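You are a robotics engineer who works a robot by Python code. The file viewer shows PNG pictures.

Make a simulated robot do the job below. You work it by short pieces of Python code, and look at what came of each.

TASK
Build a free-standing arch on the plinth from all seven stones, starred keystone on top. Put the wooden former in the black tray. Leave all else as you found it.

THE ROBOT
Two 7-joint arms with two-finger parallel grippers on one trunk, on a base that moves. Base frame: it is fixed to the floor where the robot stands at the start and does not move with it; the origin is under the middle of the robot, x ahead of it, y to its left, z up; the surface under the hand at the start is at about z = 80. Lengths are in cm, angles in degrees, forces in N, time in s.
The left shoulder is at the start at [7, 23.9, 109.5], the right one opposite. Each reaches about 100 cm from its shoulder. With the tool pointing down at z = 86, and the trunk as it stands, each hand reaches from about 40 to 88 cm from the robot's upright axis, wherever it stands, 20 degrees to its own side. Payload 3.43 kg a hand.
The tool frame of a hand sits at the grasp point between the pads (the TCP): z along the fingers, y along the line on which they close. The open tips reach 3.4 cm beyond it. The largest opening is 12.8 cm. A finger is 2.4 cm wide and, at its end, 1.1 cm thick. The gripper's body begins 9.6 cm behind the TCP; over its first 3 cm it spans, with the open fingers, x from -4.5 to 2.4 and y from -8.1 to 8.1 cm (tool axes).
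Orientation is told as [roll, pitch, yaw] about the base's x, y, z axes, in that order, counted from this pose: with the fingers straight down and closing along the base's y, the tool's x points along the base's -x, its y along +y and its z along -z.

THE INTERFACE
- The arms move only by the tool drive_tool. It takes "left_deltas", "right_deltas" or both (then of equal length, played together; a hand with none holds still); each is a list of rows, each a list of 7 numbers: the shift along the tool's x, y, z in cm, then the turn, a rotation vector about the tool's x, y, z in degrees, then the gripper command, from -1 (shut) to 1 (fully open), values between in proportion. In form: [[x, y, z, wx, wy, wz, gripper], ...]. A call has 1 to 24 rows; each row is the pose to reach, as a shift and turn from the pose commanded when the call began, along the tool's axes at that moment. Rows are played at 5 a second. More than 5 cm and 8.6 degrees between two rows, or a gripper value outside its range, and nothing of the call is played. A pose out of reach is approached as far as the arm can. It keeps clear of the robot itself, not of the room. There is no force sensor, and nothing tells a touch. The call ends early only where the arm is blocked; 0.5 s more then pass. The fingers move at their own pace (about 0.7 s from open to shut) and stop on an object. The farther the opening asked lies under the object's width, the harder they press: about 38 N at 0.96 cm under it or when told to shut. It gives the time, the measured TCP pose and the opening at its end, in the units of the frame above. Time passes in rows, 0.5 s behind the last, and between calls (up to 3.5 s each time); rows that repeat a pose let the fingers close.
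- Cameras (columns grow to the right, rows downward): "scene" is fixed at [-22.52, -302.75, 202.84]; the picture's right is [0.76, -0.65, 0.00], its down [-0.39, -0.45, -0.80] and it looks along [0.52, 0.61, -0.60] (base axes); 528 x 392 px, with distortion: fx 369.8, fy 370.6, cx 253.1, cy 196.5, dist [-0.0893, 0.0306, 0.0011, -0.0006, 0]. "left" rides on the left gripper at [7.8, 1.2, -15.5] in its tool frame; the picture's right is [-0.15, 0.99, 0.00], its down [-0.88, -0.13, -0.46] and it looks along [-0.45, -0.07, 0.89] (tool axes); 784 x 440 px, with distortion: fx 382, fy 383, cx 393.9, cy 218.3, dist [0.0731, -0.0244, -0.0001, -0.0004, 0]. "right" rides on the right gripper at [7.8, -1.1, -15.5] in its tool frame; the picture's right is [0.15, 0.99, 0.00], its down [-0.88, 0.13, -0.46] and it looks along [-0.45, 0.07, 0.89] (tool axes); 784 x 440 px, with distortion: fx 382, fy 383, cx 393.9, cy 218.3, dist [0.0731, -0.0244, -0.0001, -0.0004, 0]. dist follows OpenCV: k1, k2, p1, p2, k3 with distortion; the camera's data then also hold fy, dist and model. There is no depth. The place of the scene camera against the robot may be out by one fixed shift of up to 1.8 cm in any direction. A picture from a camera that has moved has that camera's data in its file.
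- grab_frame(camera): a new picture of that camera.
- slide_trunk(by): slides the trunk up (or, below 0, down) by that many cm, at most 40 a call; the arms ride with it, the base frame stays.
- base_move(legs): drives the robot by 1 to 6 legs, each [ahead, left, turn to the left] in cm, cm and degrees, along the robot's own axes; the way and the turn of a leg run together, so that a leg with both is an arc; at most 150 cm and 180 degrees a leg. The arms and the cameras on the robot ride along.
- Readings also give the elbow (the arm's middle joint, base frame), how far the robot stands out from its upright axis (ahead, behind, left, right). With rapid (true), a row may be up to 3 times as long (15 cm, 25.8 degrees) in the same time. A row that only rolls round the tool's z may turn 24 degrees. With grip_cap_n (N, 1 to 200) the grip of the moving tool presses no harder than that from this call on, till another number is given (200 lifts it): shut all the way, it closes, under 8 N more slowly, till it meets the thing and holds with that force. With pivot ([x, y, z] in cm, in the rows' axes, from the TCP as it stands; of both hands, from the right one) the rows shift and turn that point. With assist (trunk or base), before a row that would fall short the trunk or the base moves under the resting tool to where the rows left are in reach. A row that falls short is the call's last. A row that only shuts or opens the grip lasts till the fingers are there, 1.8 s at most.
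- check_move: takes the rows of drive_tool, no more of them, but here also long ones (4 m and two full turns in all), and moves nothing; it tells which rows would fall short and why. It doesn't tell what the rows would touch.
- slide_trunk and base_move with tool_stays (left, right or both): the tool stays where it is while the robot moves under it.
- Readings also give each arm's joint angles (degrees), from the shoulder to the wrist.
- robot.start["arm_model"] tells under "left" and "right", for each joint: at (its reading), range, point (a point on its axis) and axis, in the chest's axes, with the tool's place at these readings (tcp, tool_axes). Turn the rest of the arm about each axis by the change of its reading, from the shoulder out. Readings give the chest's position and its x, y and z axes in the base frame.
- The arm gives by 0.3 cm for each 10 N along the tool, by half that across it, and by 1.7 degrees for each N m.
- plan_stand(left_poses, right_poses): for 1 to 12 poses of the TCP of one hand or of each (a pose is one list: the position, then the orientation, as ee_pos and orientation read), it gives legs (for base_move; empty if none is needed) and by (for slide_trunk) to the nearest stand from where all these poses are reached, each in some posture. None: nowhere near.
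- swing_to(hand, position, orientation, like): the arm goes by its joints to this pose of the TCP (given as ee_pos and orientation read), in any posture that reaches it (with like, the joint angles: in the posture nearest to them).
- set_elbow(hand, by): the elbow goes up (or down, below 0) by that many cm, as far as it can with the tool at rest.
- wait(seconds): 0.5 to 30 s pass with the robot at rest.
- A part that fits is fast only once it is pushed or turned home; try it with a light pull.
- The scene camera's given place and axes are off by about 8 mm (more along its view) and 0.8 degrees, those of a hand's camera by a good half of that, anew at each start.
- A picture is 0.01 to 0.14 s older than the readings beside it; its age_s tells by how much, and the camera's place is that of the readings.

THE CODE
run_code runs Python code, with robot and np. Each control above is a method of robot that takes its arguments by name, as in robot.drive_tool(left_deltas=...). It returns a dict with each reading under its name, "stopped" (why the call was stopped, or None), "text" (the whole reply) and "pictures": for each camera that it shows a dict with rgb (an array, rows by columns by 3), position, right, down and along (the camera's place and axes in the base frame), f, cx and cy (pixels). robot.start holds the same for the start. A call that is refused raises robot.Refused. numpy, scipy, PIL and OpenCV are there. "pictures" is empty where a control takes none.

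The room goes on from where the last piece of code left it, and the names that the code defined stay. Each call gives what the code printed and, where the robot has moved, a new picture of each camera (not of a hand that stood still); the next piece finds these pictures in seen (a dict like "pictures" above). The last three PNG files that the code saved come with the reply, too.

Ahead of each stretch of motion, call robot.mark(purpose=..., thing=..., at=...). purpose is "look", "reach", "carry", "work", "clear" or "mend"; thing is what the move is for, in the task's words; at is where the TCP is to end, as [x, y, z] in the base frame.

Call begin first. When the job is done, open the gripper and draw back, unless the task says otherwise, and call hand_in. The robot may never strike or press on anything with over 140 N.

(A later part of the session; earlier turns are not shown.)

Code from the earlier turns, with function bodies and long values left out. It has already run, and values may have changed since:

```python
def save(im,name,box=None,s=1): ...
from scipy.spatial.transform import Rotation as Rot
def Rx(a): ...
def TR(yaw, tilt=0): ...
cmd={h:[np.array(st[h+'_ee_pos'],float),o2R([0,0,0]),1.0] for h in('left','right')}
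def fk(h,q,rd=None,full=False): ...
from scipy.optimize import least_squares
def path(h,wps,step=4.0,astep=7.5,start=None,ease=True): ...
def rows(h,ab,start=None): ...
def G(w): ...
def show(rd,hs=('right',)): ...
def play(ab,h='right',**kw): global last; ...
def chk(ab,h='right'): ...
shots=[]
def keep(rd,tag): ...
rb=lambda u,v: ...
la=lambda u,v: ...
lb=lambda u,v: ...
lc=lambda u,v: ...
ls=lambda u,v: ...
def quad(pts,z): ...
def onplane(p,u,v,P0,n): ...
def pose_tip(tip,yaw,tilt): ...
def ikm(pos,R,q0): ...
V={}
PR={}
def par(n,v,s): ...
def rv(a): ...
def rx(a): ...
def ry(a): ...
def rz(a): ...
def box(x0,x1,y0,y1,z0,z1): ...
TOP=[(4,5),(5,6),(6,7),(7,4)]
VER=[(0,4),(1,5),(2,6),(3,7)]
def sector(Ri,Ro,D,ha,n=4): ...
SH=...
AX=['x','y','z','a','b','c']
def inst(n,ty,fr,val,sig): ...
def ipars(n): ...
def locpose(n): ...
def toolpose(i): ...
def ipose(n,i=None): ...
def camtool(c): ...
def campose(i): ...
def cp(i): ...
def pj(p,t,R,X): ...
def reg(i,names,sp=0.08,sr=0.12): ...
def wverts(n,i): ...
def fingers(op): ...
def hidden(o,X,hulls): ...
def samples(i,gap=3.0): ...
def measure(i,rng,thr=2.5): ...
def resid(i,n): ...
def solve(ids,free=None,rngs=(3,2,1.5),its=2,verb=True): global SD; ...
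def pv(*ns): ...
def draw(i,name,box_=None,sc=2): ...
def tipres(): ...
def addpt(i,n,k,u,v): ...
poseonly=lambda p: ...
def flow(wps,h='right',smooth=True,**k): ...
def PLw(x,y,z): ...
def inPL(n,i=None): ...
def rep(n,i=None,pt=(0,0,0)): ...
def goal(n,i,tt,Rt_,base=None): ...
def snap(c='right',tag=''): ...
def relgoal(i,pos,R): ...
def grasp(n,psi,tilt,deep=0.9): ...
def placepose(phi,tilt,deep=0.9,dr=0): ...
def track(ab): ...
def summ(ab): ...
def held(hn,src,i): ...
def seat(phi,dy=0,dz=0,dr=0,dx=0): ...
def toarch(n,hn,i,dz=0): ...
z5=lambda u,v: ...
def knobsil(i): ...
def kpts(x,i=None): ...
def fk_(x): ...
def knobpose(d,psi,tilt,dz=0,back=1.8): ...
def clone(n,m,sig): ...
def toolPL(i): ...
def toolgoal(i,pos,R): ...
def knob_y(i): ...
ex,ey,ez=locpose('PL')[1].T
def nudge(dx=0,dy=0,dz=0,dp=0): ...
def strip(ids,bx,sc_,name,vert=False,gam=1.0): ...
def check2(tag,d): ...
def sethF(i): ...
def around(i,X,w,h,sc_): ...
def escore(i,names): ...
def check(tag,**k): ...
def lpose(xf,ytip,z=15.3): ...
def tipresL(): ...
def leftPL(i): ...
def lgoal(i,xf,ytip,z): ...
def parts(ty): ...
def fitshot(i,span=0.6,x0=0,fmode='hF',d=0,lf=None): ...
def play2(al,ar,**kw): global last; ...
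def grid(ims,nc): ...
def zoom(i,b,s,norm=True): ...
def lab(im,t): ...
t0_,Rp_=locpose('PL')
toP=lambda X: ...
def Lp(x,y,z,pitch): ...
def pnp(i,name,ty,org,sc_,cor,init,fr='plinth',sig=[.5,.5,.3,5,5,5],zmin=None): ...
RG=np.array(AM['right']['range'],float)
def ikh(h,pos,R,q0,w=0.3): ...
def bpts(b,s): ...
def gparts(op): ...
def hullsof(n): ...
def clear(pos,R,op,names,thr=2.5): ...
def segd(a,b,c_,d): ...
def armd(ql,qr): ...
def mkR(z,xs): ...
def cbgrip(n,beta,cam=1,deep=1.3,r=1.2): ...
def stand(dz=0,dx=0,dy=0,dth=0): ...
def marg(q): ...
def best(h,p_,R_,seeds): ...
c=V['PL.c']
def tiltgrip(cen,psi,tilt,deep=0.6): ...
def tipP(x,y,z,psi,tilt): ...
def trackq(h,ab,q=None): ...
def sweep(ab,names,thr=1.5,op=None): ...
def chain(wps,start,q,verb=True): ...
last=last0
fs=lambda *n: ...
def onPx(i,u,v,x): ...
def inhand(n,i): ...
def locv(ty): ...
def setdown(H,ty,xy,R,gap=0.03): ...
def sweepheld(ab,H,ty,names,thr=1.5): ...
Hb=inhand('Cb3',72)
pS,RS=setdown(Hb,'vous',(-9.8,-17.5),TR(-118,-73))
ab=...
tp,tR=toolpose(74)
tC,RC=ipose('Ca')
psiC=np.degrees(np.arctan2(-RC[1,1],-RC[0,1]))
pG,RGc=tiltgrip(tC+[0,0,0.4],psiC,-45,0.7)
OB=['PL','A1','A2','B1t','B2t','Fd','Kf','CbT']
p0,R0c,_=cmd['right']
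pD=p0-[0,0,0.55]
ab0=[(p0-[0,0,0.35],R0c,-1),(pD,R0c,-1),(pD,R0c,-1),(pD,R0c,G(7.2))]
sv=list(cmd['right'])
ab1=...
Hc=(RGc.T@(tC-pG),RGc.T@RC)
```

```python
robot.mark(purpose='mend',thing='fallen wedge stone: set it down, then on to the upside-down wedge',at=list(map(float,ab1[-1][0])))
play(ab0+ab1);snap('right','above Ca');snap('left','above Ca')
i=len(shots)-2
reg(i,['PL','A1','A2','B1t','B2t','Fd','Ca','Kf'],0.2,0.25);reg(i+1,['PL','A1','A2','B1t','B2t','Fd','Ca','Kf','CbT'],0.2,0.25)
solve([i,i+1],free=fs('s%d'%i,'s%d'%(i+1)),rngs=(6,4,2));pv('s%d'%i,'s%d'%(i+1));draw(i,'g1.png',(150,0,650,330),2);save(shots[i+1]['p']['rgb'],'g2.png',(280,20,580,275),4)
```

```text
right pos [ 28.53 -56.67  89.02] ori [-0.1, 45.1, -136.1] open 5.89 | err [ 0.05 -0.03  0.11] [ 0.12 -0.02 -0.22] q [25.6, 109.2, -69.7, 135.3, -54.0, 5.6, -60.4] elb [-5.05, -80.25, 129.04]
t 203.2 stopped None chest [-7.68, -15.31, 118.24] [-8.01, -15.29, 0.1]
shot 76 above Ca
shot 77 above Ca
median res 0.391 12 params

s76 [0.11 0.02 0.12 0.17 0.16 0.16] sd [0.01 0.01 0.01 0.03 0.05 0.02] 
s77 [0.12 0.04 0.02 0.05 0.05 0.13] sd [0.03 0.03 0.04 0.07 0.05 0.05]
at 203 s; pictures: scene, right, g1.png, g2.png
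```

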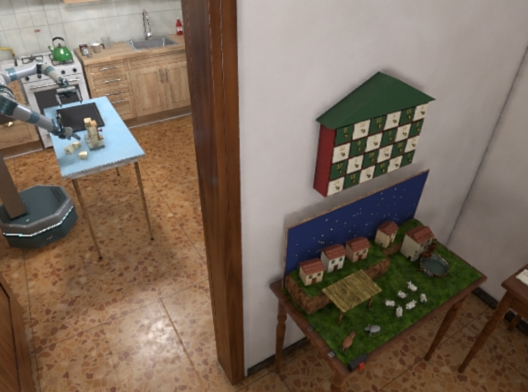

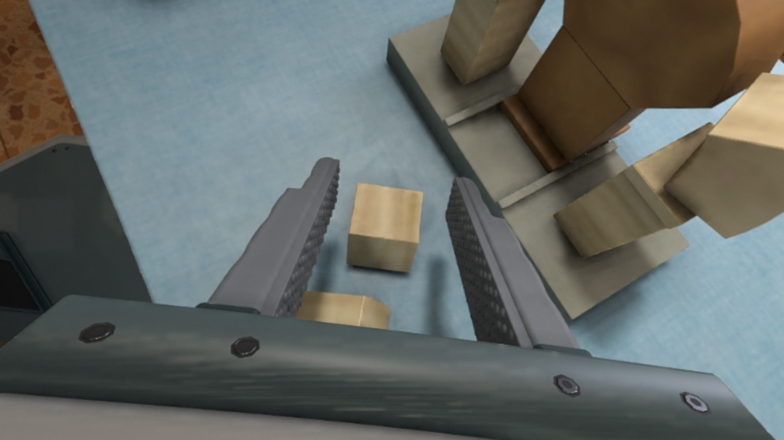

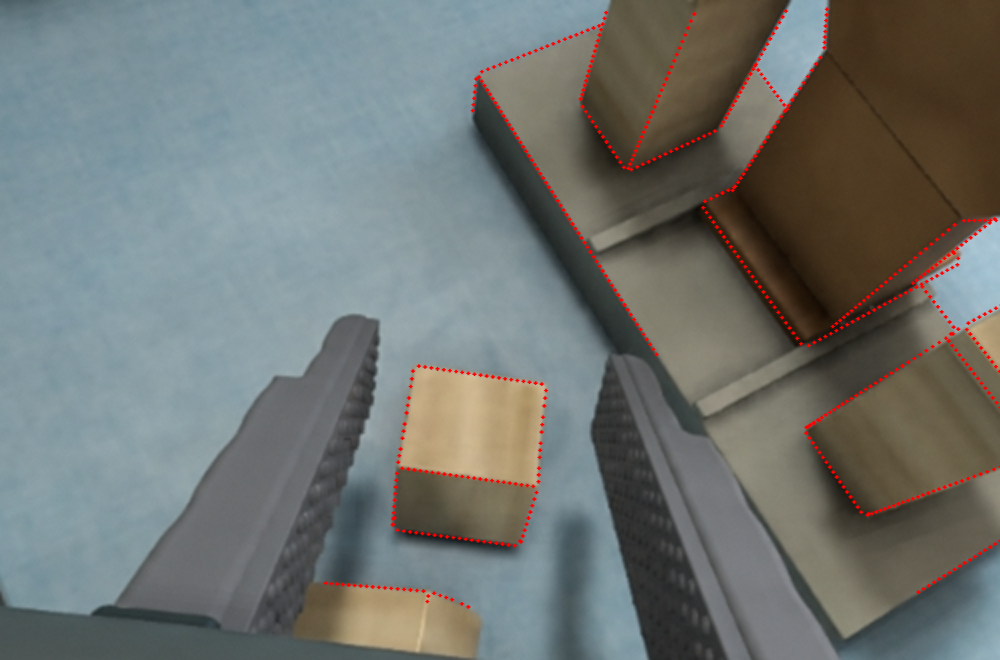

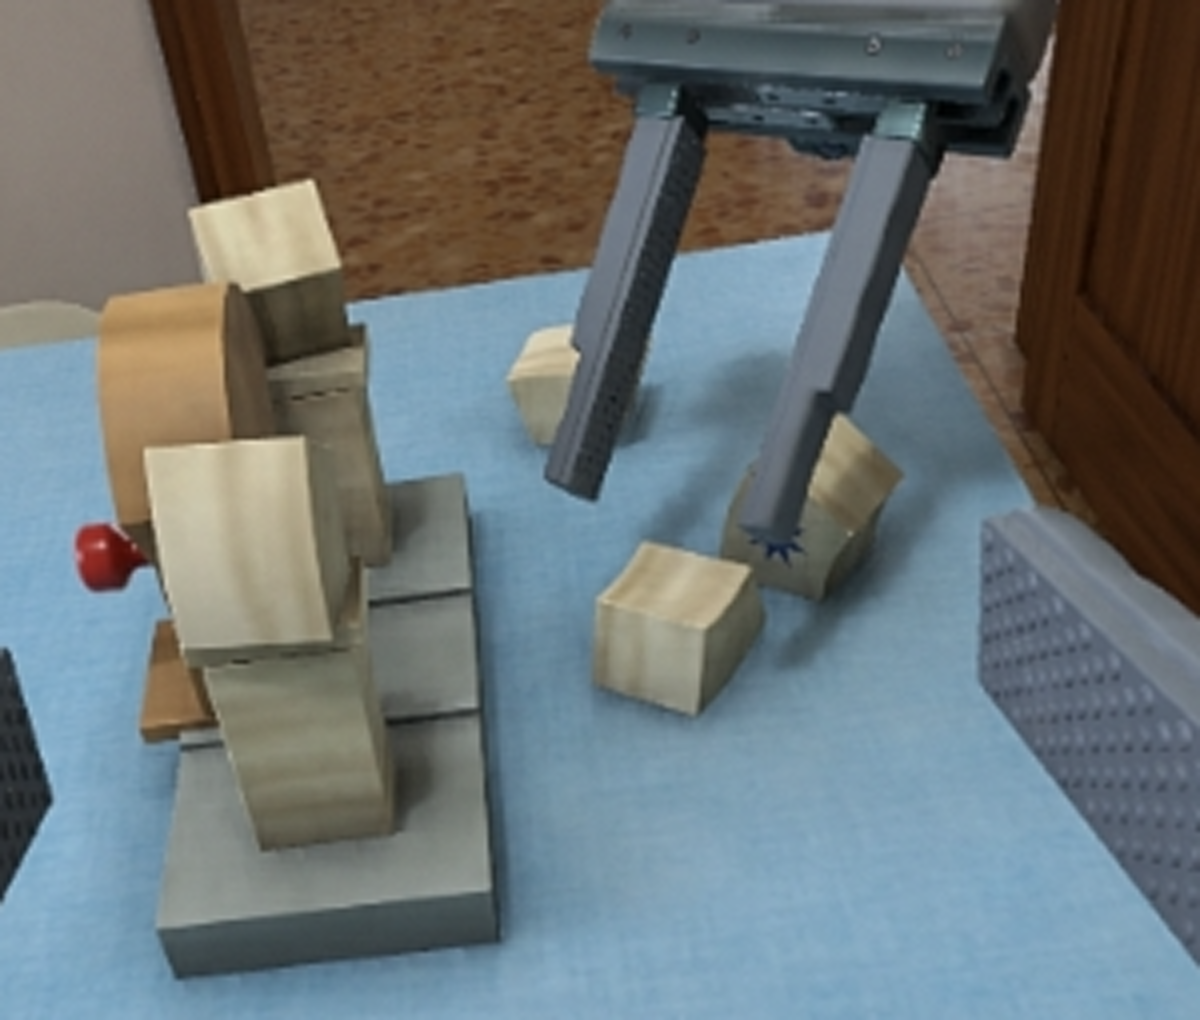

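```python
pG,RGc=tiltgrip(tC+[0,0,0.4],psiC,-45,0.7)
print(clear(pG,RGc,4.2,OB))
if clear(pG,RGc,4.2,OB).get('fing/Kf',9)<0.4:
    pG,RGc=tiltgrip(tC+[0,0,0.4],psiC,-42.5,0.7);print(clear(pG,RGc,4.2,OB))
pgc,_=relgoal(76,pG,RGc)
ab=flow([(pgc,RGc,G(5.6),1.5)]);txt=robot.check_move(right_deltas=rows('right',ab))['text'];print(txt)
if 'every row' in txt:
    robot.mark(purpose='reach',thing='upside-down wedge stone',at=list(map(float,pgc)))
    play(ab+[(pgc,RGc,-1)],grip_cap_n=25);snap('right','Ca gripped')
    i=len(shots)-1;clone('Ca','Ca2',[.3,.3,.2,4,3,3]);reg(i,['PL','A1','A2','B1t','B2t','Fd','Ca2','Kf'],0.2,0.25)
    solve([i],free=fs('s%d'%i,'Ca2'),rngs=(5,3,2,1.5));pv('s%d'%i,'Ca2');Hc=inhand('Ca2',i);print(Hc)
```

```text
{'fing/table': 0.64, 'fing/Kf': 0.28, 'body/Kf': 2.02}
{'fing/table': 0.65, 'fing/Kf': 0.46, 'body/Kf': 2.09}
every row is in reach
right pos [ 28.47 -56.47  84.16] ori [-0.3, 42.6, -135.9] open 4.17 | err [-0.03  0.02  0.1 ] [0.23 0.08 0.11] q [3.8, 106.2, -56.0, 132.8, -58.1, -1.6, -58.2] elb [0.08, -81.04, 127.86]
t 205.7 stopped None chest [-7.67, -15.32, 118.24] [-8.01, -15.29, 0.1]
shot 78 Ca gripped
median res 0.215 12 params

s78 [ 0.15  0.07  0.02  0.03  0.69 -0.14] sd [0.01 0.01 0.01 0.03 0.07 0.03] 
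Ca2 [-11.94  -0.73  -0.79 185.27  -1.06 144.16] sd [0.01 0.01 0.04 0.21 0.56 0.26] 
(array([-0.39,  0.  ,  3.17]), array([[ 0.01,  0.68, -0.74],
       [-1.  ,  0.  , -0.01],
       [-0.01,  0.74,  0.68]]))
at 206 s; pictures: scene, right
```

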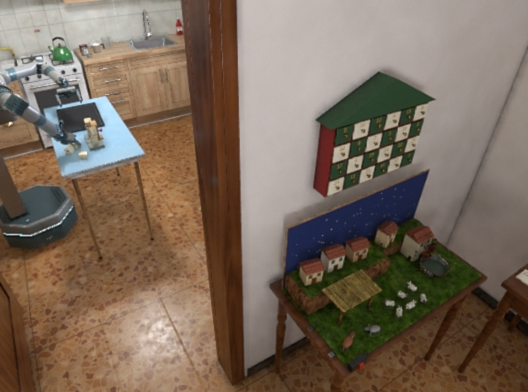

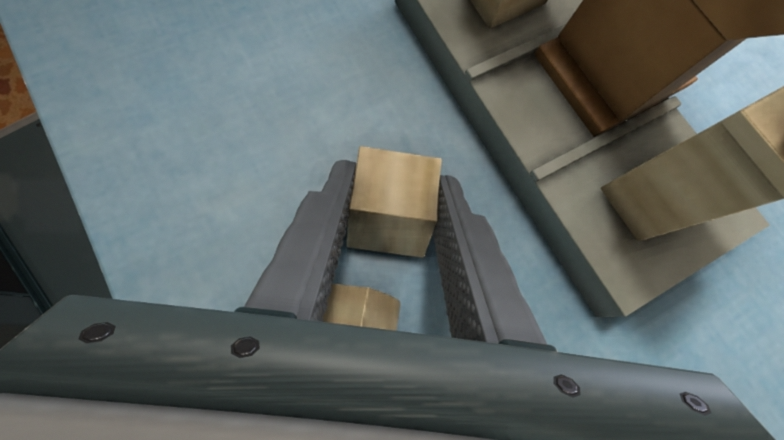

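```python
pT,RT=setdown(Hc,'vous',(-19.6,-16.5),TR(70,56));print(toP(pT),(RT@Hc[1])[:,2],clear(pT,RT,6,OB,4))
p0,R0c,_=cmd['right']
rvv=Rot.from_matrix(R0c.T@RT).as_rotvec();print(np.degrees(rvv))
Rm=lambda t:R0c@Rot.from_rotvec(rvv*t).as_matrix()
ab=flow([(p0+[0,0,4.5],R0c,-1,2.3),(p0+[0,0,9]-1.0*ex-1.5*ey,Rm(0.15),-1),(PLw(-18,-12,10),Rm(0.55),-1),(pT+[0,0,5],Rm(0.95),-1),(pT+[0,0,2.0],RT,-1)],astep=8.5)
print(len(ab));sweep(ab,OB,2.6,op=4.2);sweepheld(ab[1:],Hc,'vous',OB);summ(ab);chk(ab)
```

```text
[-20.09 -19.3    1.48] [0.34 0.91 0.23] {'fing/table': 0.94, 'fing/CbT': 1.9, 'cam/table': 3.13}
[ 18.9  -27.91 159.72]
24
clearances {'fing/table': (1.17, 0), 'fing/Kf': (0.72, 0), 'body/Kf': (2.21, 0), 'fing/CbT': (2.56, 23)}
held clearances {'Kf': (1.45, 11)}
n 24 end q [ -3. 109. -67.  96.  12.  63.  25.] maxerr 0.0 elbow end [  1. -81. 129.] lowest [  0. -81. 128.]
every row is in reach
at 206 s; pictures: scene
```

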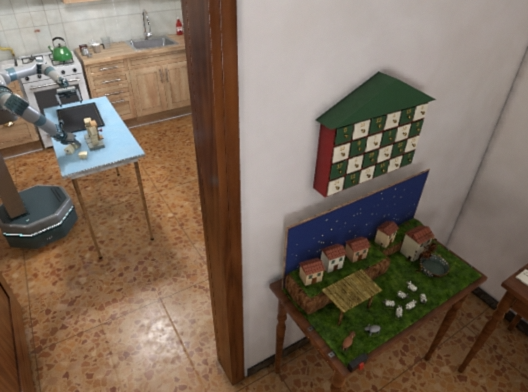

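```python
ab=flow([(p0+[0,0,4.5],R0c,-1,2.3),(p0+[0,0,9.5]-1.0*ex-1.5*ey,Rm(0.15),-1),(PLw(-18,-12.5,11.5),Rm(0.55),-1),(pT+[0,0,5.5],Rm(0.95),-1),(pT+[0,0,2.0],RT,-1)],astep=8.5)
txt=robot.check_move(right_deltas=rows('right',ab))['text'];print(txt,len(ab))
if 'every row' in txt:
    robot.mark(purpose='mend',thing='upside-down wedge stone: turn it over',at=list(map(float,pT)))
    play(ab);snap('right','Ca low');snap('left','Ca low');save(shots[-1]['p']['rgb'],'g2.png',(280,0,580,255),4)
```

```text
every row is in reach 24
right pos [ 18.67 -72.34  85.83] ori [0.3, -56.0, 69.8] open 4.17 | err [ 0.04 -0.25 -0.03] [0.06 0.16 0.05] q [-1.7, 109.2, -68.7, 96.3, 11.8, 63.1, 25.3] elb [0.44, -80.56, 129.47]
t 211.3 stopped None chest [-7.56, -15.28, 118.32] [-8.01, -15.29, 0.1]
shot 79 Ca low
shot 80 Ca low
at 211 s; pictures: scene, right, g2.png
```

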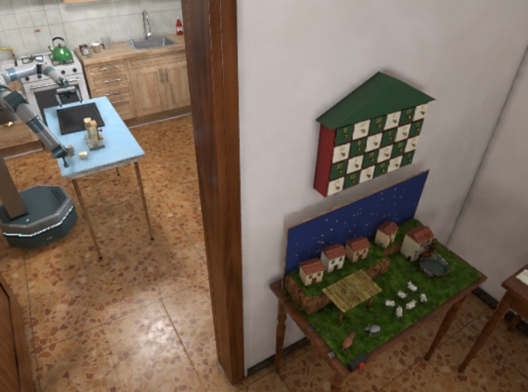

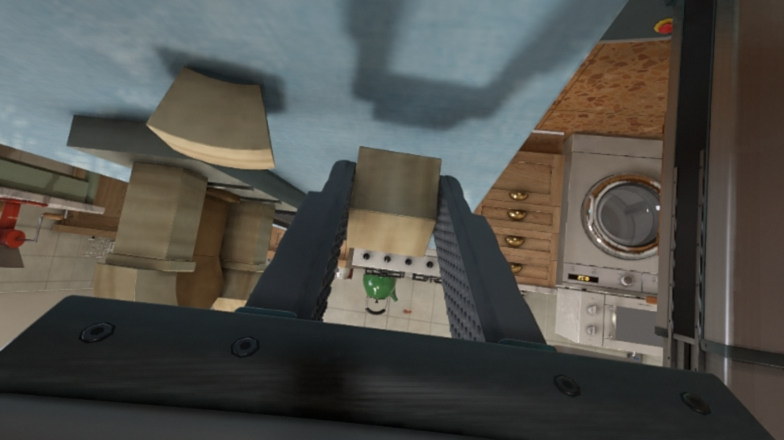

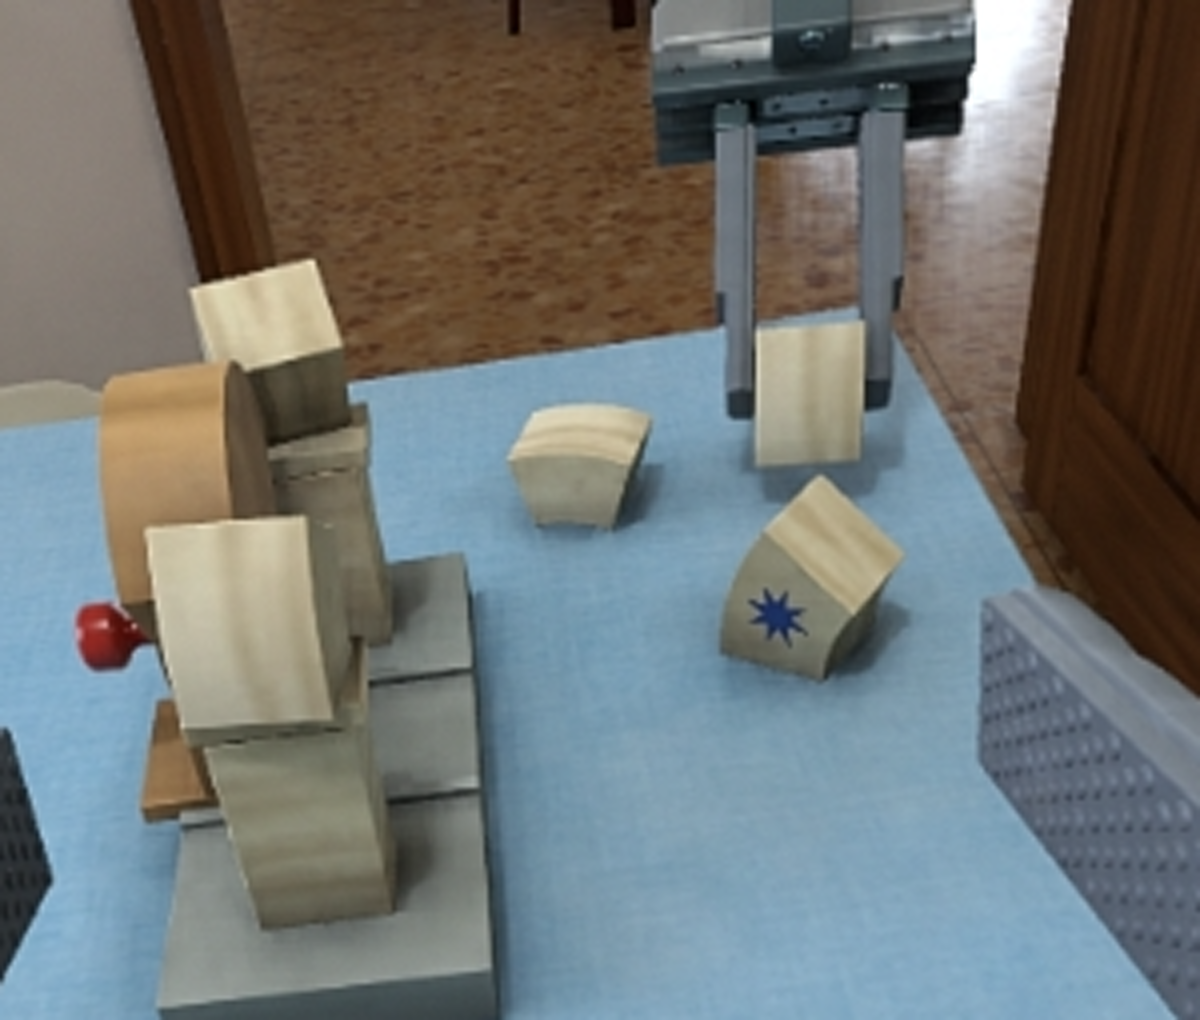

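```python
reg(79,['PL','A2','CbT'],0.2,0.25);reg(80,['PL','A1','A2','B1t','B2t','Fd','Kf','CbT'],0.2,0.25)
solve([79,80],free=fs('s79','s80','CbT'),rngs=(8,6,4,2,1.5));pv('s79','s80','CbT');draw(79,'g1.png',(50,40,450,300),3)
tp,tR=toolpose(79);print('held lowest',toP((locv('vous')@Hc[1].T+Hc[0])@tR.T+tp)[:,2].min())
q=np.array(last['right_joint angles']);Y=c+90
W=[('up',tipP(-17,-16,9,72,45)),('preF',tipP(2.36,0,16,Y,0)),('F',tipP(2.36,0,10.5,Y,0)),('F0',tipP(0,0,10.5,Y,0)),('B2',tipP(0.3,-7.8,9.3,Y+14.7,0)),('B1',tipP(0,7.3,9.3,Y-7,0)),
('preCa',tipP(-19.6,-16.5,6,70,0)),('Ca',tipP(-19.6,-16.5,-1,70,0)),('up',tipP(-15,-8,15,75,20)),('C1',tipP(0,4.2,13,Y,36)),
('up',tipP(0,2,20,Y,20)),('Cb',tipP(-9.9,-17.7,-1,152,0)),('C2',tipP(0,-4.2,13,Y,36)),('K',tipP(-17.7,-5.5,-0.5,132,36)),('Kp',tipP(0,0,15,Y,36))]
chain(W,list(cmd['right']),q);
```

```text
median res 0.256 18 params

s79 [-0.01 -0.17  0.11  0.15 -0.13  0.17] sd [0.03 0.06 0.03 0.06 0.08 0.13] 
s80 [0.19 0.04 0.04 0.07 0.09 0.04] sd [0.03 0.04 0.05 0.07 0.05 0.05] 
CbT [ -10.25  -18.     -0.47   -0.09    0.58 -109.42] sd [0.03 0.05 0.02 0.16 0.15 0.25] 
held lowest -0.3125542613212531
  up        n 3 err 0.0 marg 24.0 [ -5. 123. -60. 105.   9.  56.  34.] [  2. -77. 139.]
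  preF      n 8 err 0.0 marg 0.0 [-30. 147.   1. 111. -44.  44. 117.] [ 20. -62. 148.]
  F         n 2 err 0.0 marg 0.0 [-36. 147.   0. 112. -48.  37. 120.] [ 23. -62. 145.]
  F0        n 1 err 0.0 marg 0.0 [-34. 147.  -2. 117. -50.  35. 123.] [ 22. -62. 146.]
  B2        n 2 err 0.0 marg 5.0 [-31. 136.  -5. 112. -56.  41. 103.] [ 18. -69. 143.]
  B1        n 4 err 0.0 marg 0.0 [-40. 147.  12. 119. -61.  38. 148.] [ 25. -62. 144.]
  preCa     n 8 err 0.0 marg 3.0 [ -7. 133. -45. 134. -81.  26. 131.] [  4. -72. 145.]
  Ca        n 2 err 0.0 marg 11.0 [ -12.  122.  -43.  132. -101.   29.  148.] [  5. -77. 138.]
  up        n 5 err 0.0 marg 12.0 [ 19. 123. -40. 128. -51.  50. 108.] [ -6. -76. 140.]
  C1        n 5 err 0.0 marg 19.0 [-32. 113.  12. 109. -37.  49. 102.] [ 11. -78. 131.]
  up        n 3 err 0.0 marg 21.0 [-21. 126.   7. 111. -41.  54. 113.] [ 11. -73. 141.]
  Cb        n 10 err 0.0 marg 23.0 [-13. 111. -24. 118. -88.  47.  52.] [  5. -80. 131.]
  C2        n 11 err 0.0 marg 29.0 [-22. 110.   1. 101. -35.  58.  92.] [  7. -79. 131.]
  K         n 7 err 0.0 marg 23.0 [-43. 107.   5. 111. -52.  65.  54.] [ 10. -80. 126.]
  Kp        n 7 err 0.0 marg 27.0 [-23. 114.   3. 105. -33.  54.  95.] [  9. -78. 133.]
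at 211 s; pictures: g1.png
```

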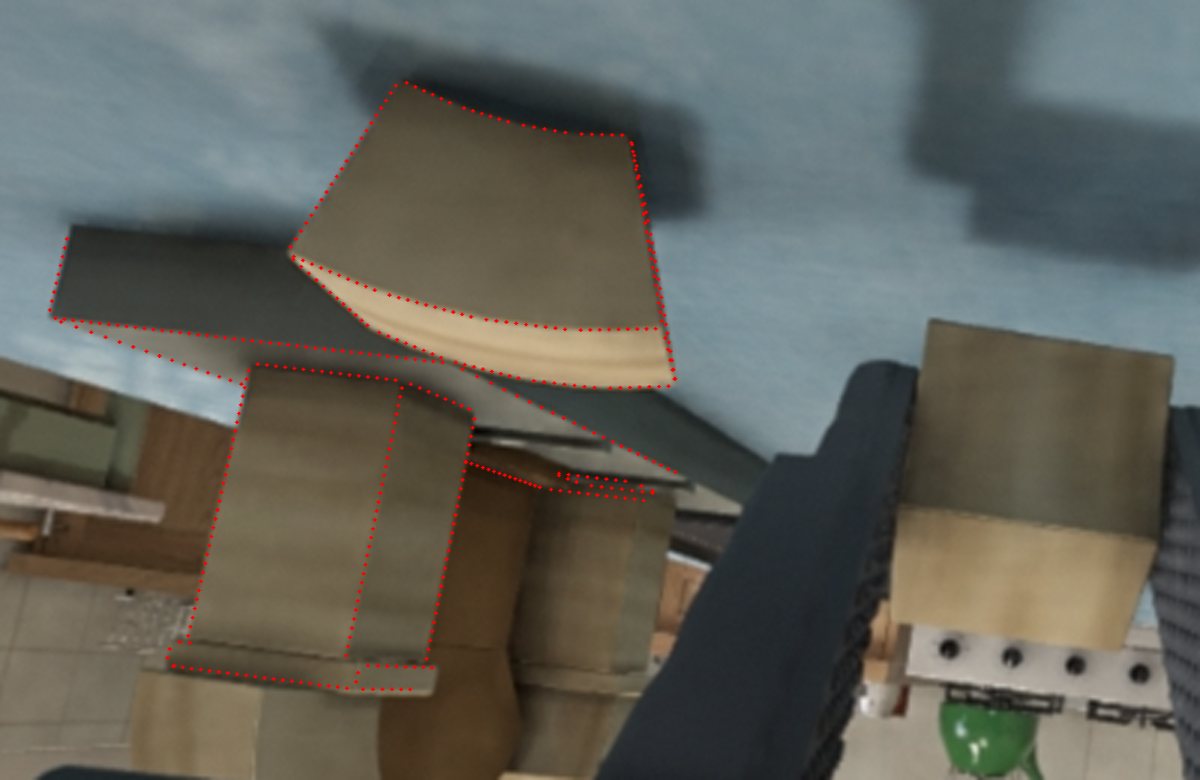

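```python
p0,R0c,_=cmd['right'];pD=p0-[0,0,2.0]
ab0=[(p0-[0,0,0.6],R0c,-1),(p0-[0,0,1.4],R0c,-1),(p0-[0,0,1.85],R0c,-1),(pD,R0c,-1),(pD,R0c,-1),(pD,R0c,G(6.0))]
inst('CaT','vous','plinth',[-19.6,-16.6,-2.35+2.21,-72,0,70-90-c],[.6,.6,.05,.5,.5,5])
OB=['PL','A1','A2','B1t','B2t','Fd','Kf','CbT','CaT']
sv=list(cmd['right']);cmd['right']=list(ab0[-1])
ab1=flow([(pD+[0,0,5]-R0c[:,2]*1.5,TR(71,50),G(6),2.7),(*tipP(-13,-12,15,75,28),G(6)),(*tipP(-3,-3.5,18,78,8),G(5.8)),(*tipP(2.36,0,16,Y+0.3,0),G(5.6))],astep=8)
cmd['right']=sv;sweep(ab1,OB,2.5);print(len(ab0+ab1));summ(ab0+ab1)
txt=robot.check_move(right_deltas=rows('right',ab0+ab1))['text'];print(txt)
if 'every row' in txt:
    robot.mark(purpose='mend',thing='wedge stone: lay it down, then on to the wooden former',at=list(map(float,ab1[-1][0])))
    play(ab0+ab1);snap('right','above F');snap('left','above F');save(shots[-1]['p']['rgb'],'g2.png',(280,0,580,275),4)
```

```text
clearances {'fing/table': (1.31, 0), 'fing/CbT': (1.66, 1), 'fing/CaT': (0.87, 1), 'fing/B2t': (2.47, 9)}
21
n 21 end q [-30. 147.   1. 111. -44.  44. 117.] maxerr 0.0 elbow end [ 20. -62. 148.] lowest [  0. -81. 127.]
every row is in reach
right pos [ 44.02 -57.25 101.72] ori [0.0, 0.0, 79.9] open 5.64 | err [-0.1  -0.22 -0.05] [ 0.   -0.   -0.28] q [-28.8, 147.0, 0.2, 112.5, -44.1, 43.3, 117.9] elb [18.88, -62.45, 148.42]
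t 216.4 stopped None chest [-7.62, -15.21, 118.26] [-8.01, -15.29, 0.1]
shot 81 above F
shot 82 above F
at 216 s; pictures: scene, right, g2.png
```

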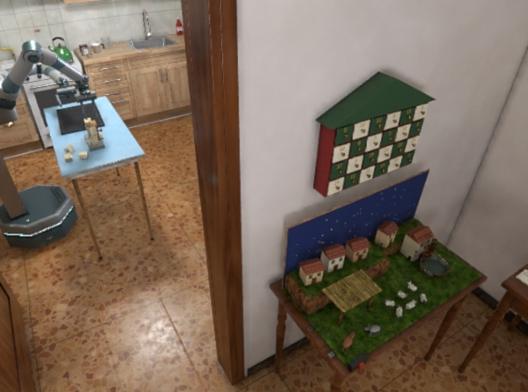

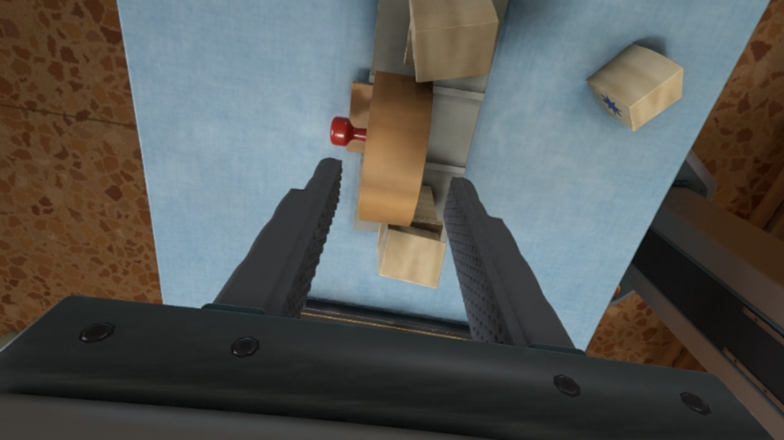

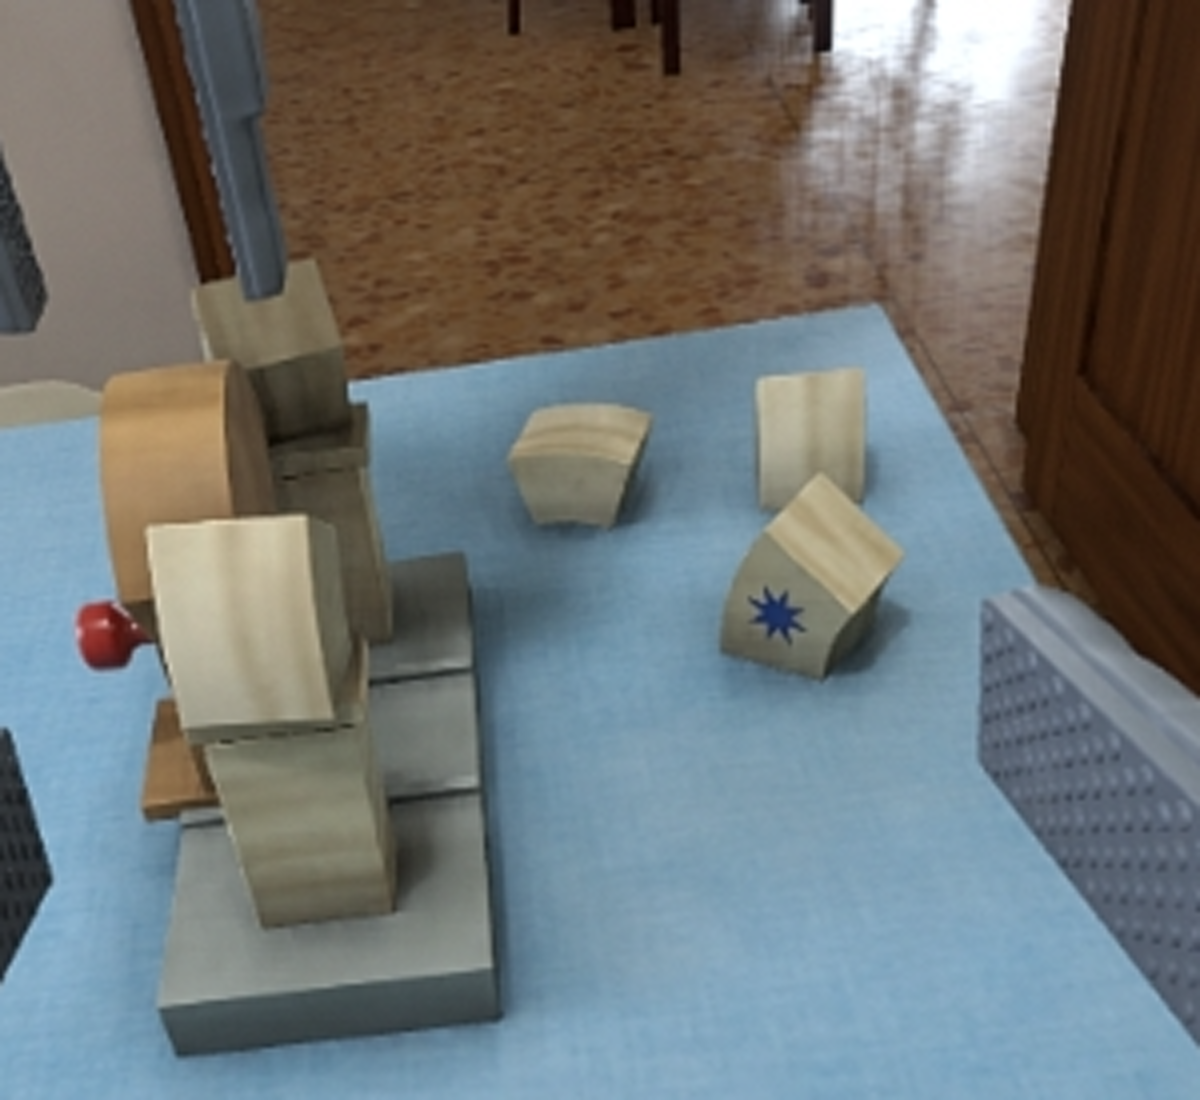

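```python
_parts3=parts
def parts(ty):
    v=V
    if ty=='former':
        n=8;th=np.radians(np.linspace(18,162,n+1));D=v['Df']/2;w=v['pw']/2
        a=np.array([q_ for x in(-D,D) for q_ in [[x,v['Rf']*np.cos(t),v['zf']+v['Rf']*np.sin(t)] for t in th]+[[x,-w,v['zp']],[x,w,v['zp']]]]);m=n+3
        E=[(k*m+i,k*m+i+1) for k in range(2) for i in range(n+1)]+[(0,m),(n,m+n),(0,n+2),(m,m+n+2)]
        return [(a,E,1),(box(-D,D,-w,w,v['fh'],v['zp']),VER,1),(box(v['f0'],v['f1'],-v['fw']/2,v['fw']/2,0,v['fh']),TOP,1),(box(D,4.9,-1.1,1.1,4.5,6.7),[],1)]
    if ty.startswith('rf'): return [(f,[],1) for f in fingers(float(ty[2:]))]
    return _parts3(ty)
def eul(R): return list(Rot.from_matrix(R).as_euler('xyz',degrees=True))
def pair(tag,names):
    snap('right',tag);snap('left',tag);return regpair(len(shots)-2,names)
def regpair(i,names):
    reg(i,names,0.2,0.25);reg(i+1,names,0.1,0.12)
    for k,a in zip(AX,LOFF): par('s%d.%s'%(i+1,k),a,PR['s%d.%s'%(i+1,k)][1])
    ty='rf%.2f'%shots[i]['open'];SH[ty]=[];inst('RF%d'%i,ty,'world',[*shots[i]['tp'],*eul(shots[i]['tR'])],[0]*6);shots[i+1]['inst'].append('RF%d'%i);return i
def fitpair(i,free=(),rngs=(4,3,2,1.5)):
    solve([i,i+1],free=fs('s%d'%i,'s%d'%(i+1)),rngs=(5,3),verb=False)
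    solve([i,i+1],free=fs('s%d'%i,'s%d'%(i+1),*free),rngs=rngs);pv('s%d'%i,*free)
    tp,tR=toolpose(i);print('true tool',toP(tp),'true-cmd',(tp-shots[i]['cmd'][0])@Rp_,'rot',np.degrees(Rot.from_matrix(tR@shots[i]['cmd'][1].T).as_rotvec())@Rp_)
LOFF=[0.18,0.04,0.03,0.06,0.08,0.05]
i=regpair(81,['PL','A1','A2','B1t','B2t','Fd','Kf','CbT','CaT']);fitpair(i,['Fd','CaT'])
draw(81,'g1.png',(300,0,540,300),3);draw(82,'g2.png',(280,40,540,275),4)
q=np.array(last['right_joint angles']);p0,R0c,_=cmd['right']
for zt_ in(142,136,130,124):
    f=lambda q_:np.r_[fk('right',q_)[0]-p0,Rot.from_matrix(fk('right',q_)[1]@R0c.T).as_rotvec()*30,(fk('right',q_,full=True)[2][3][2]-zt_)*.3,(q_-q)*0.002]
    q=least_squares(f,np.clip(q,RG[:,0]+1,RG[:,1]-1),bounds=(RG[:,0],RG[:,1])).x;print(zt_,q.round(0),fk('right',q,full=True)[2][3].round(0))
```

```text
median res 0.276 21 params

s81 [-0.09 -0.06 -0.2   0.06 -0.02 -0.02] sd [0.01 0.01 0.01 0.05 0.03 0.03] 
Fd [ 2.35 -0.01  0.    0.    0.    0.62] sd [0.01 0.01 0.   0.   0.   0.11] 
CaT [-19.66 -16.82  -0.14 -71.98   0.2   -9.  ] sd [0.05 0.14 0.05 0.5  0.45 1.33] 
true tool [ 2.22 -0.13 19.14] true-cmd [-0.14 -0.13 -0.26] rot [ 0.1  -0.11 -0.33]
142 [-32. 133.  16. 111. -61.  58. 131.] [ 17. -70. 142.]
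136 [-39. 123.  31. 111. -70.  70. 137.] [ 17. -74. 136.]
130 [-51. 116.  51. 111. -76.  81. 140.] [ 17. -76. 130.]
124 [-66. 113.  70. 111. -81.  89. 142.] [ 17. -77. 125.]
at 216 s; pictures: g1.png, g2.png
```

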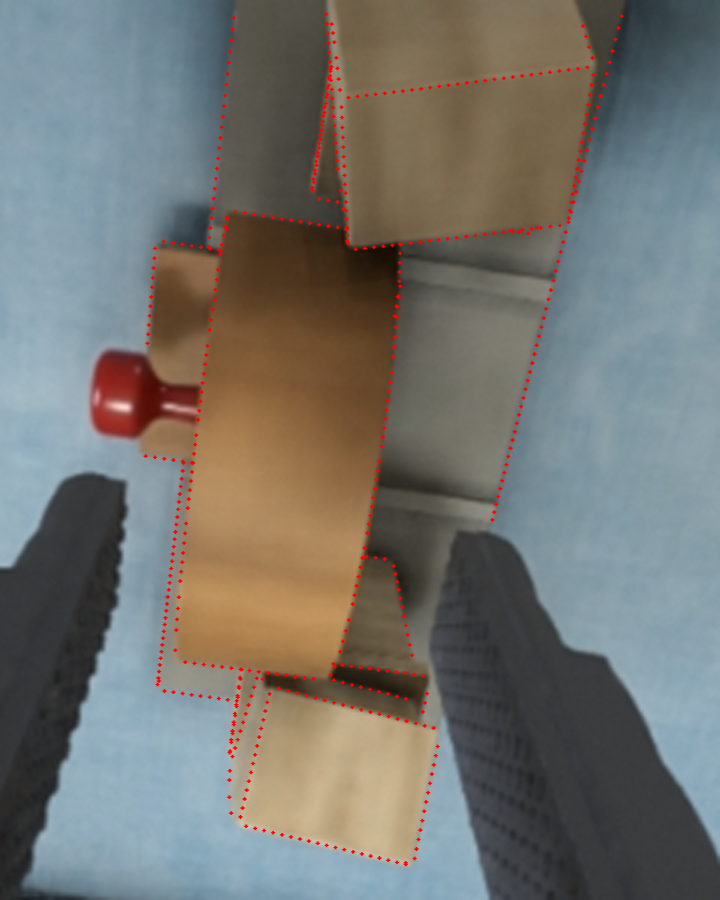

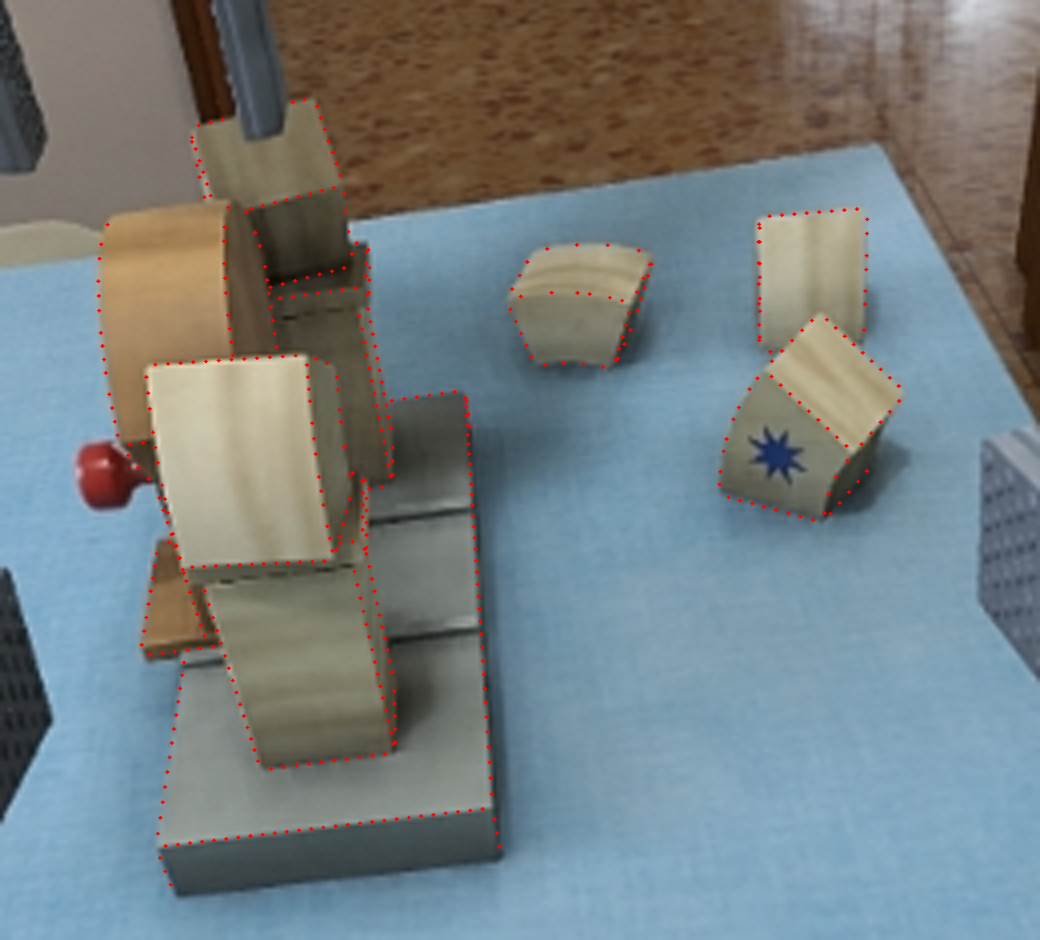

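```python
def goal(i,pos,R,k=0.8):
    tp,tR=toolpose(i);c_=shots[i]['cmd'];d=Rot.from_matrix(c_[1]@tR.T).as_rotvec()*k
    return np.array(pos)+(c_[0]-tp)*k,Rot.from_rotvec(d).as_matrix()@R
pF,RF_=goal(81,*tipP(2.35,0,10.8,Y+0.2,0));pF0=pF-2.38*ex
ab=flow([(pF,RF_,G(4.8),1.8)])+[(pF,RF_,-1),(pF,RF_,-1)]
sv=list(cmd['right']);cmd['right']=list(ab[-1]);ab2=flow([(pF-0.3*ex+[0,0,0.1],RF_,-1,0.4),(pF0+[0,0,0.08],rz(-0.2)@RF_,-1,0.55)]);cmd['right']=sv
sweep(ab+ab2,['PL','A1','A2','B1t','B2t'],2.0,op=3.6)
txt=robot.check_move(right_deltas=rows('right',ab+ab2))['text'];print(txt)
if 'every row' in txt:
    robot.mark(purpose='mend',thing='wooden former: slide it back',at=list(map(float,pF0)))
    play(ab+ab2,grip_cap_n=20)
    inst('F2','former','plinth',[0,0,0.03,0,0,0],[.2,.15,0.1,0.3,0.3,.7])
    i=pair('F back',['PL','A1','A2','B1t','B2t','F2','Kf']);fitpair(i,['F2','B1t','B2t']);draw(i,'g1.png',(270,0,540,330),3);draw(i+1,'g2.png',(280,40,460,275),4)
```

```text
clearances {}
every row is in reach
right pos [ 41.77 -56.78  96.88] ori [0.0, -0.1, 80.3] open 3.53 | err [-0.13 -0.25  0.02] [ 0.16 -0.11  0.16] q [-33.1, 134.7, 9.4, 117.4, -64.8, 48.2, 134.6] elb [18.18, -69.14, 141.84]
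t 220.8 stopped None chest [-7.56, -15.28, 118.12] [-8.01, -15.29, 0.1]
shot 83 F back
shot 84 F back
median res 0.228 30 params

s83 [ 0.16 -0.13  0.05  0.33 -0.12 -0.11] sd [0.01 0.03 0.02 0.1  0.06 0.05] 
F2 [ 0.14 -0.06  0.08  0.35 -0.2   0.48] sd [0.02 0.03 0.04 0.15 0.1  0.12] 
B1t [  0.     7.28  10.2  -72.04  -0.2   -7.19] sd [0.01 0.02 0.02 0.28 0.22 0.33] 
B2t [ 0.29 -7.85 10.17 71.7  -0.18 14.72] sd [0.02 0.02 0.02 0.19 0.26 0.18] 
true tool [ 0.09 -0.18 14.43] true-cmd [ 0.   -0.28 -0.05] rot [ 0.42 -0.18  0.11]
at 221 s; pictures: scene, right, g1.png, g2.png
```

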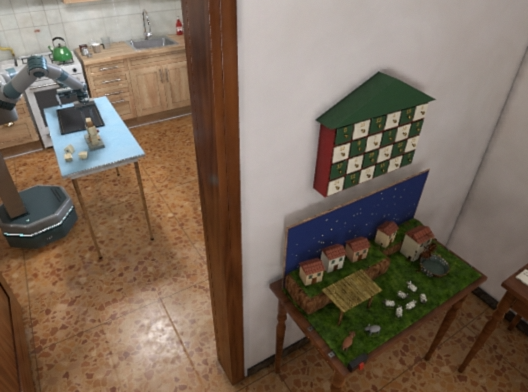

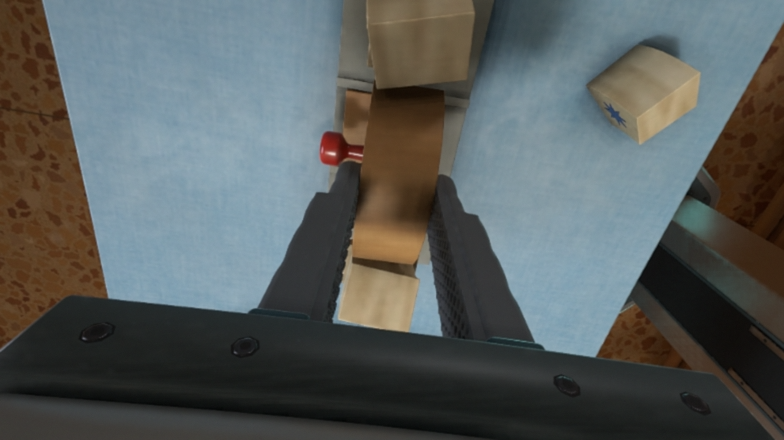

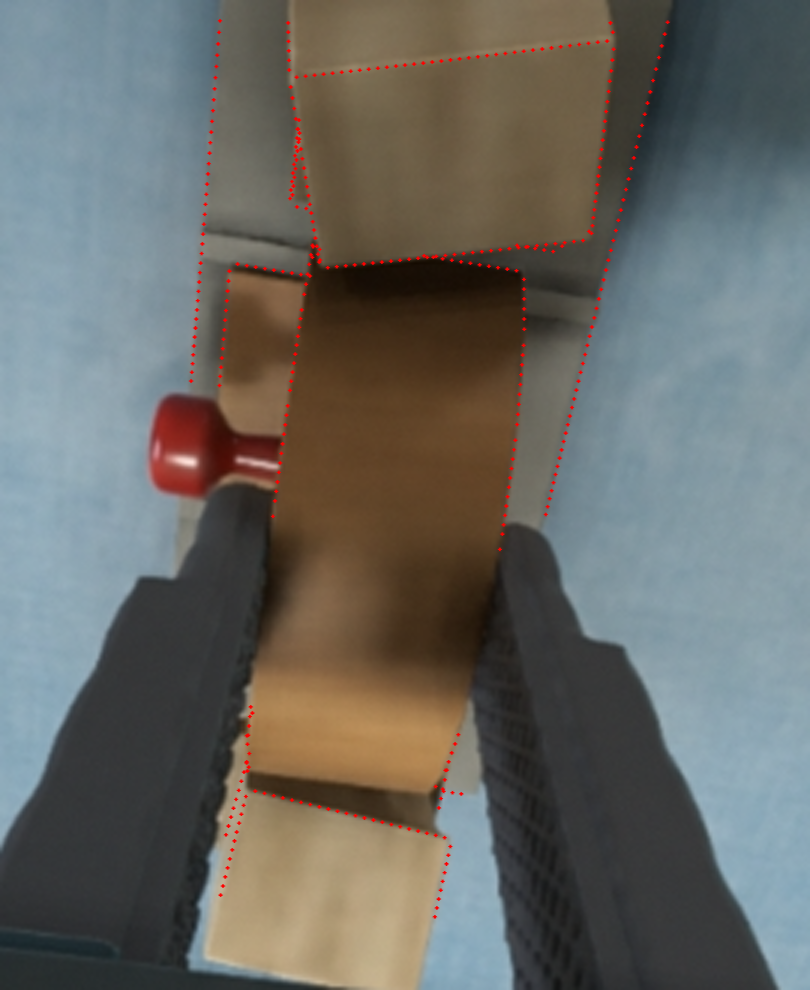

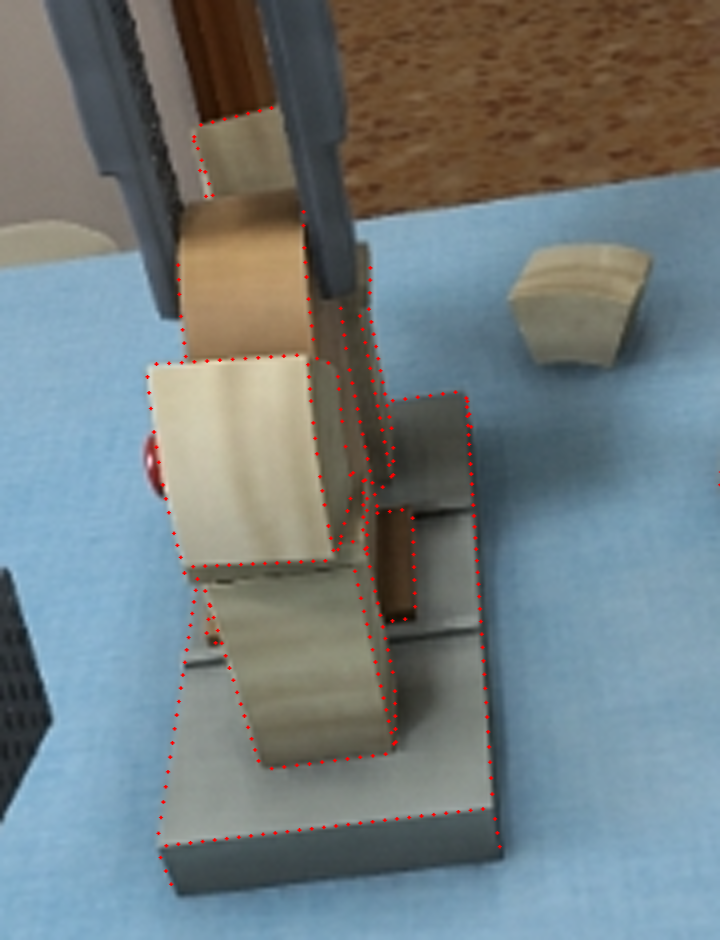

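```python
p0,R0c,_=cmd['right'];p1=p0-0.1*ex+0.1*ey-0.08*ez;R1=rv(-0.4*ez-0.2*ex)@R0c
ab0=[(p1,R1,-1),(p1,R1,-1),(p1,R1,-1),(p1,R1,G(5.6))]
sv=list(cmd['right']);cmd['right']=list(ab0[-1])
tB,RB=ipose('B2t');yB=Y+V['B2t.c'];cB=toP(tB)
pB,RBg=goal(83,*tipP(cB[0]+0.01,cB[1]-0.05,9.3,yB,0))
ab1=flow([(p1+[0,0,3.3]-0.5*ey,R1,G(6),1.7),(pB+[0,0,5.0]+1.0*ey,RBg,G(6),2.5),(pB+[0,0,3.6],RBg,G(5.9),2)])
cmd['right']=sv;OB=['PL','A1','A2','B1t','B2t','F2'];sweep(ab1+[(pB,RBg,G(5.6))],OB,1.5)
txt=robot.check_move(right_deltas=rows('right',ab0+ab1+[(pB,RBg,0)]))['text'];print(txt)
if 'every row' in txt:
    robot.mark(purpose='mend',thing='twisted lower wedge stone',at=list(map(float,pB)))
    play(ab0+ab1)
    inst('F3','former','plinth',[0.05,0,0,0,0,0],[.2,.15,0,0,0,.7])
    i=pair('above B2',['PL','A1','A2','B1t','B2t','F3','Kf','CbT']);fitpair(i,['F3','B1t','B2t']);draw(i,'g1.png',(270,0,540,330),3)
```

```text
clearances {'fing/F2': (0.76, 8), 'fing/B2t': (0.64, 8), 'fing/A2': (1.37, 8)}
every row is in reach
right pos [ 40.54 -64.41  98.6 ] ori [0.1, 0.1, 94.4] open 5.92 | err [-0.2  -0.18 -0.12] [ 0.2  -0.11 -0.11] q [-25.4, 125.1, 5.3, 112.6, -66.6, 57.8, 111.1] elb [12.32, -74.28, 139.29]
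t 223.8 stopped None chest [-7.57, -15.34, 118.09] [-8.01, -15.29, 0.1]
shot 85 above B2
shot 86 above B2
median res 0.211 27 params

s85 [ 0.    0.04  0.   -0.22 -0.06  0.05] sd [0.01 0.03 0.02 0.09 0.06 0.03] 
F3 [ 0.02  0.    0.    0.    0.   -0.1 ] sd [0.01 0.03 0.   0.   0.   0.12] 
B1t [  0.04   7.17  10.16 -72.01  -0.06  -6.97] sd [0.02 0.06 0.03 0.29 0.26 0.6 ] 
B2t [ 0.28 -7.73 10.19 72.21 -0.07 14.56] sd [0.01 0.02 0.02 0.16 0.23 0.24] 
true tool [ 0.21 -7.79 16.22] true-cmd [-0.08 -0.11 -0.12] rot [-0.05 -0.23 -0.06]
at 224 s; pictures: scene, right, g1.png
```

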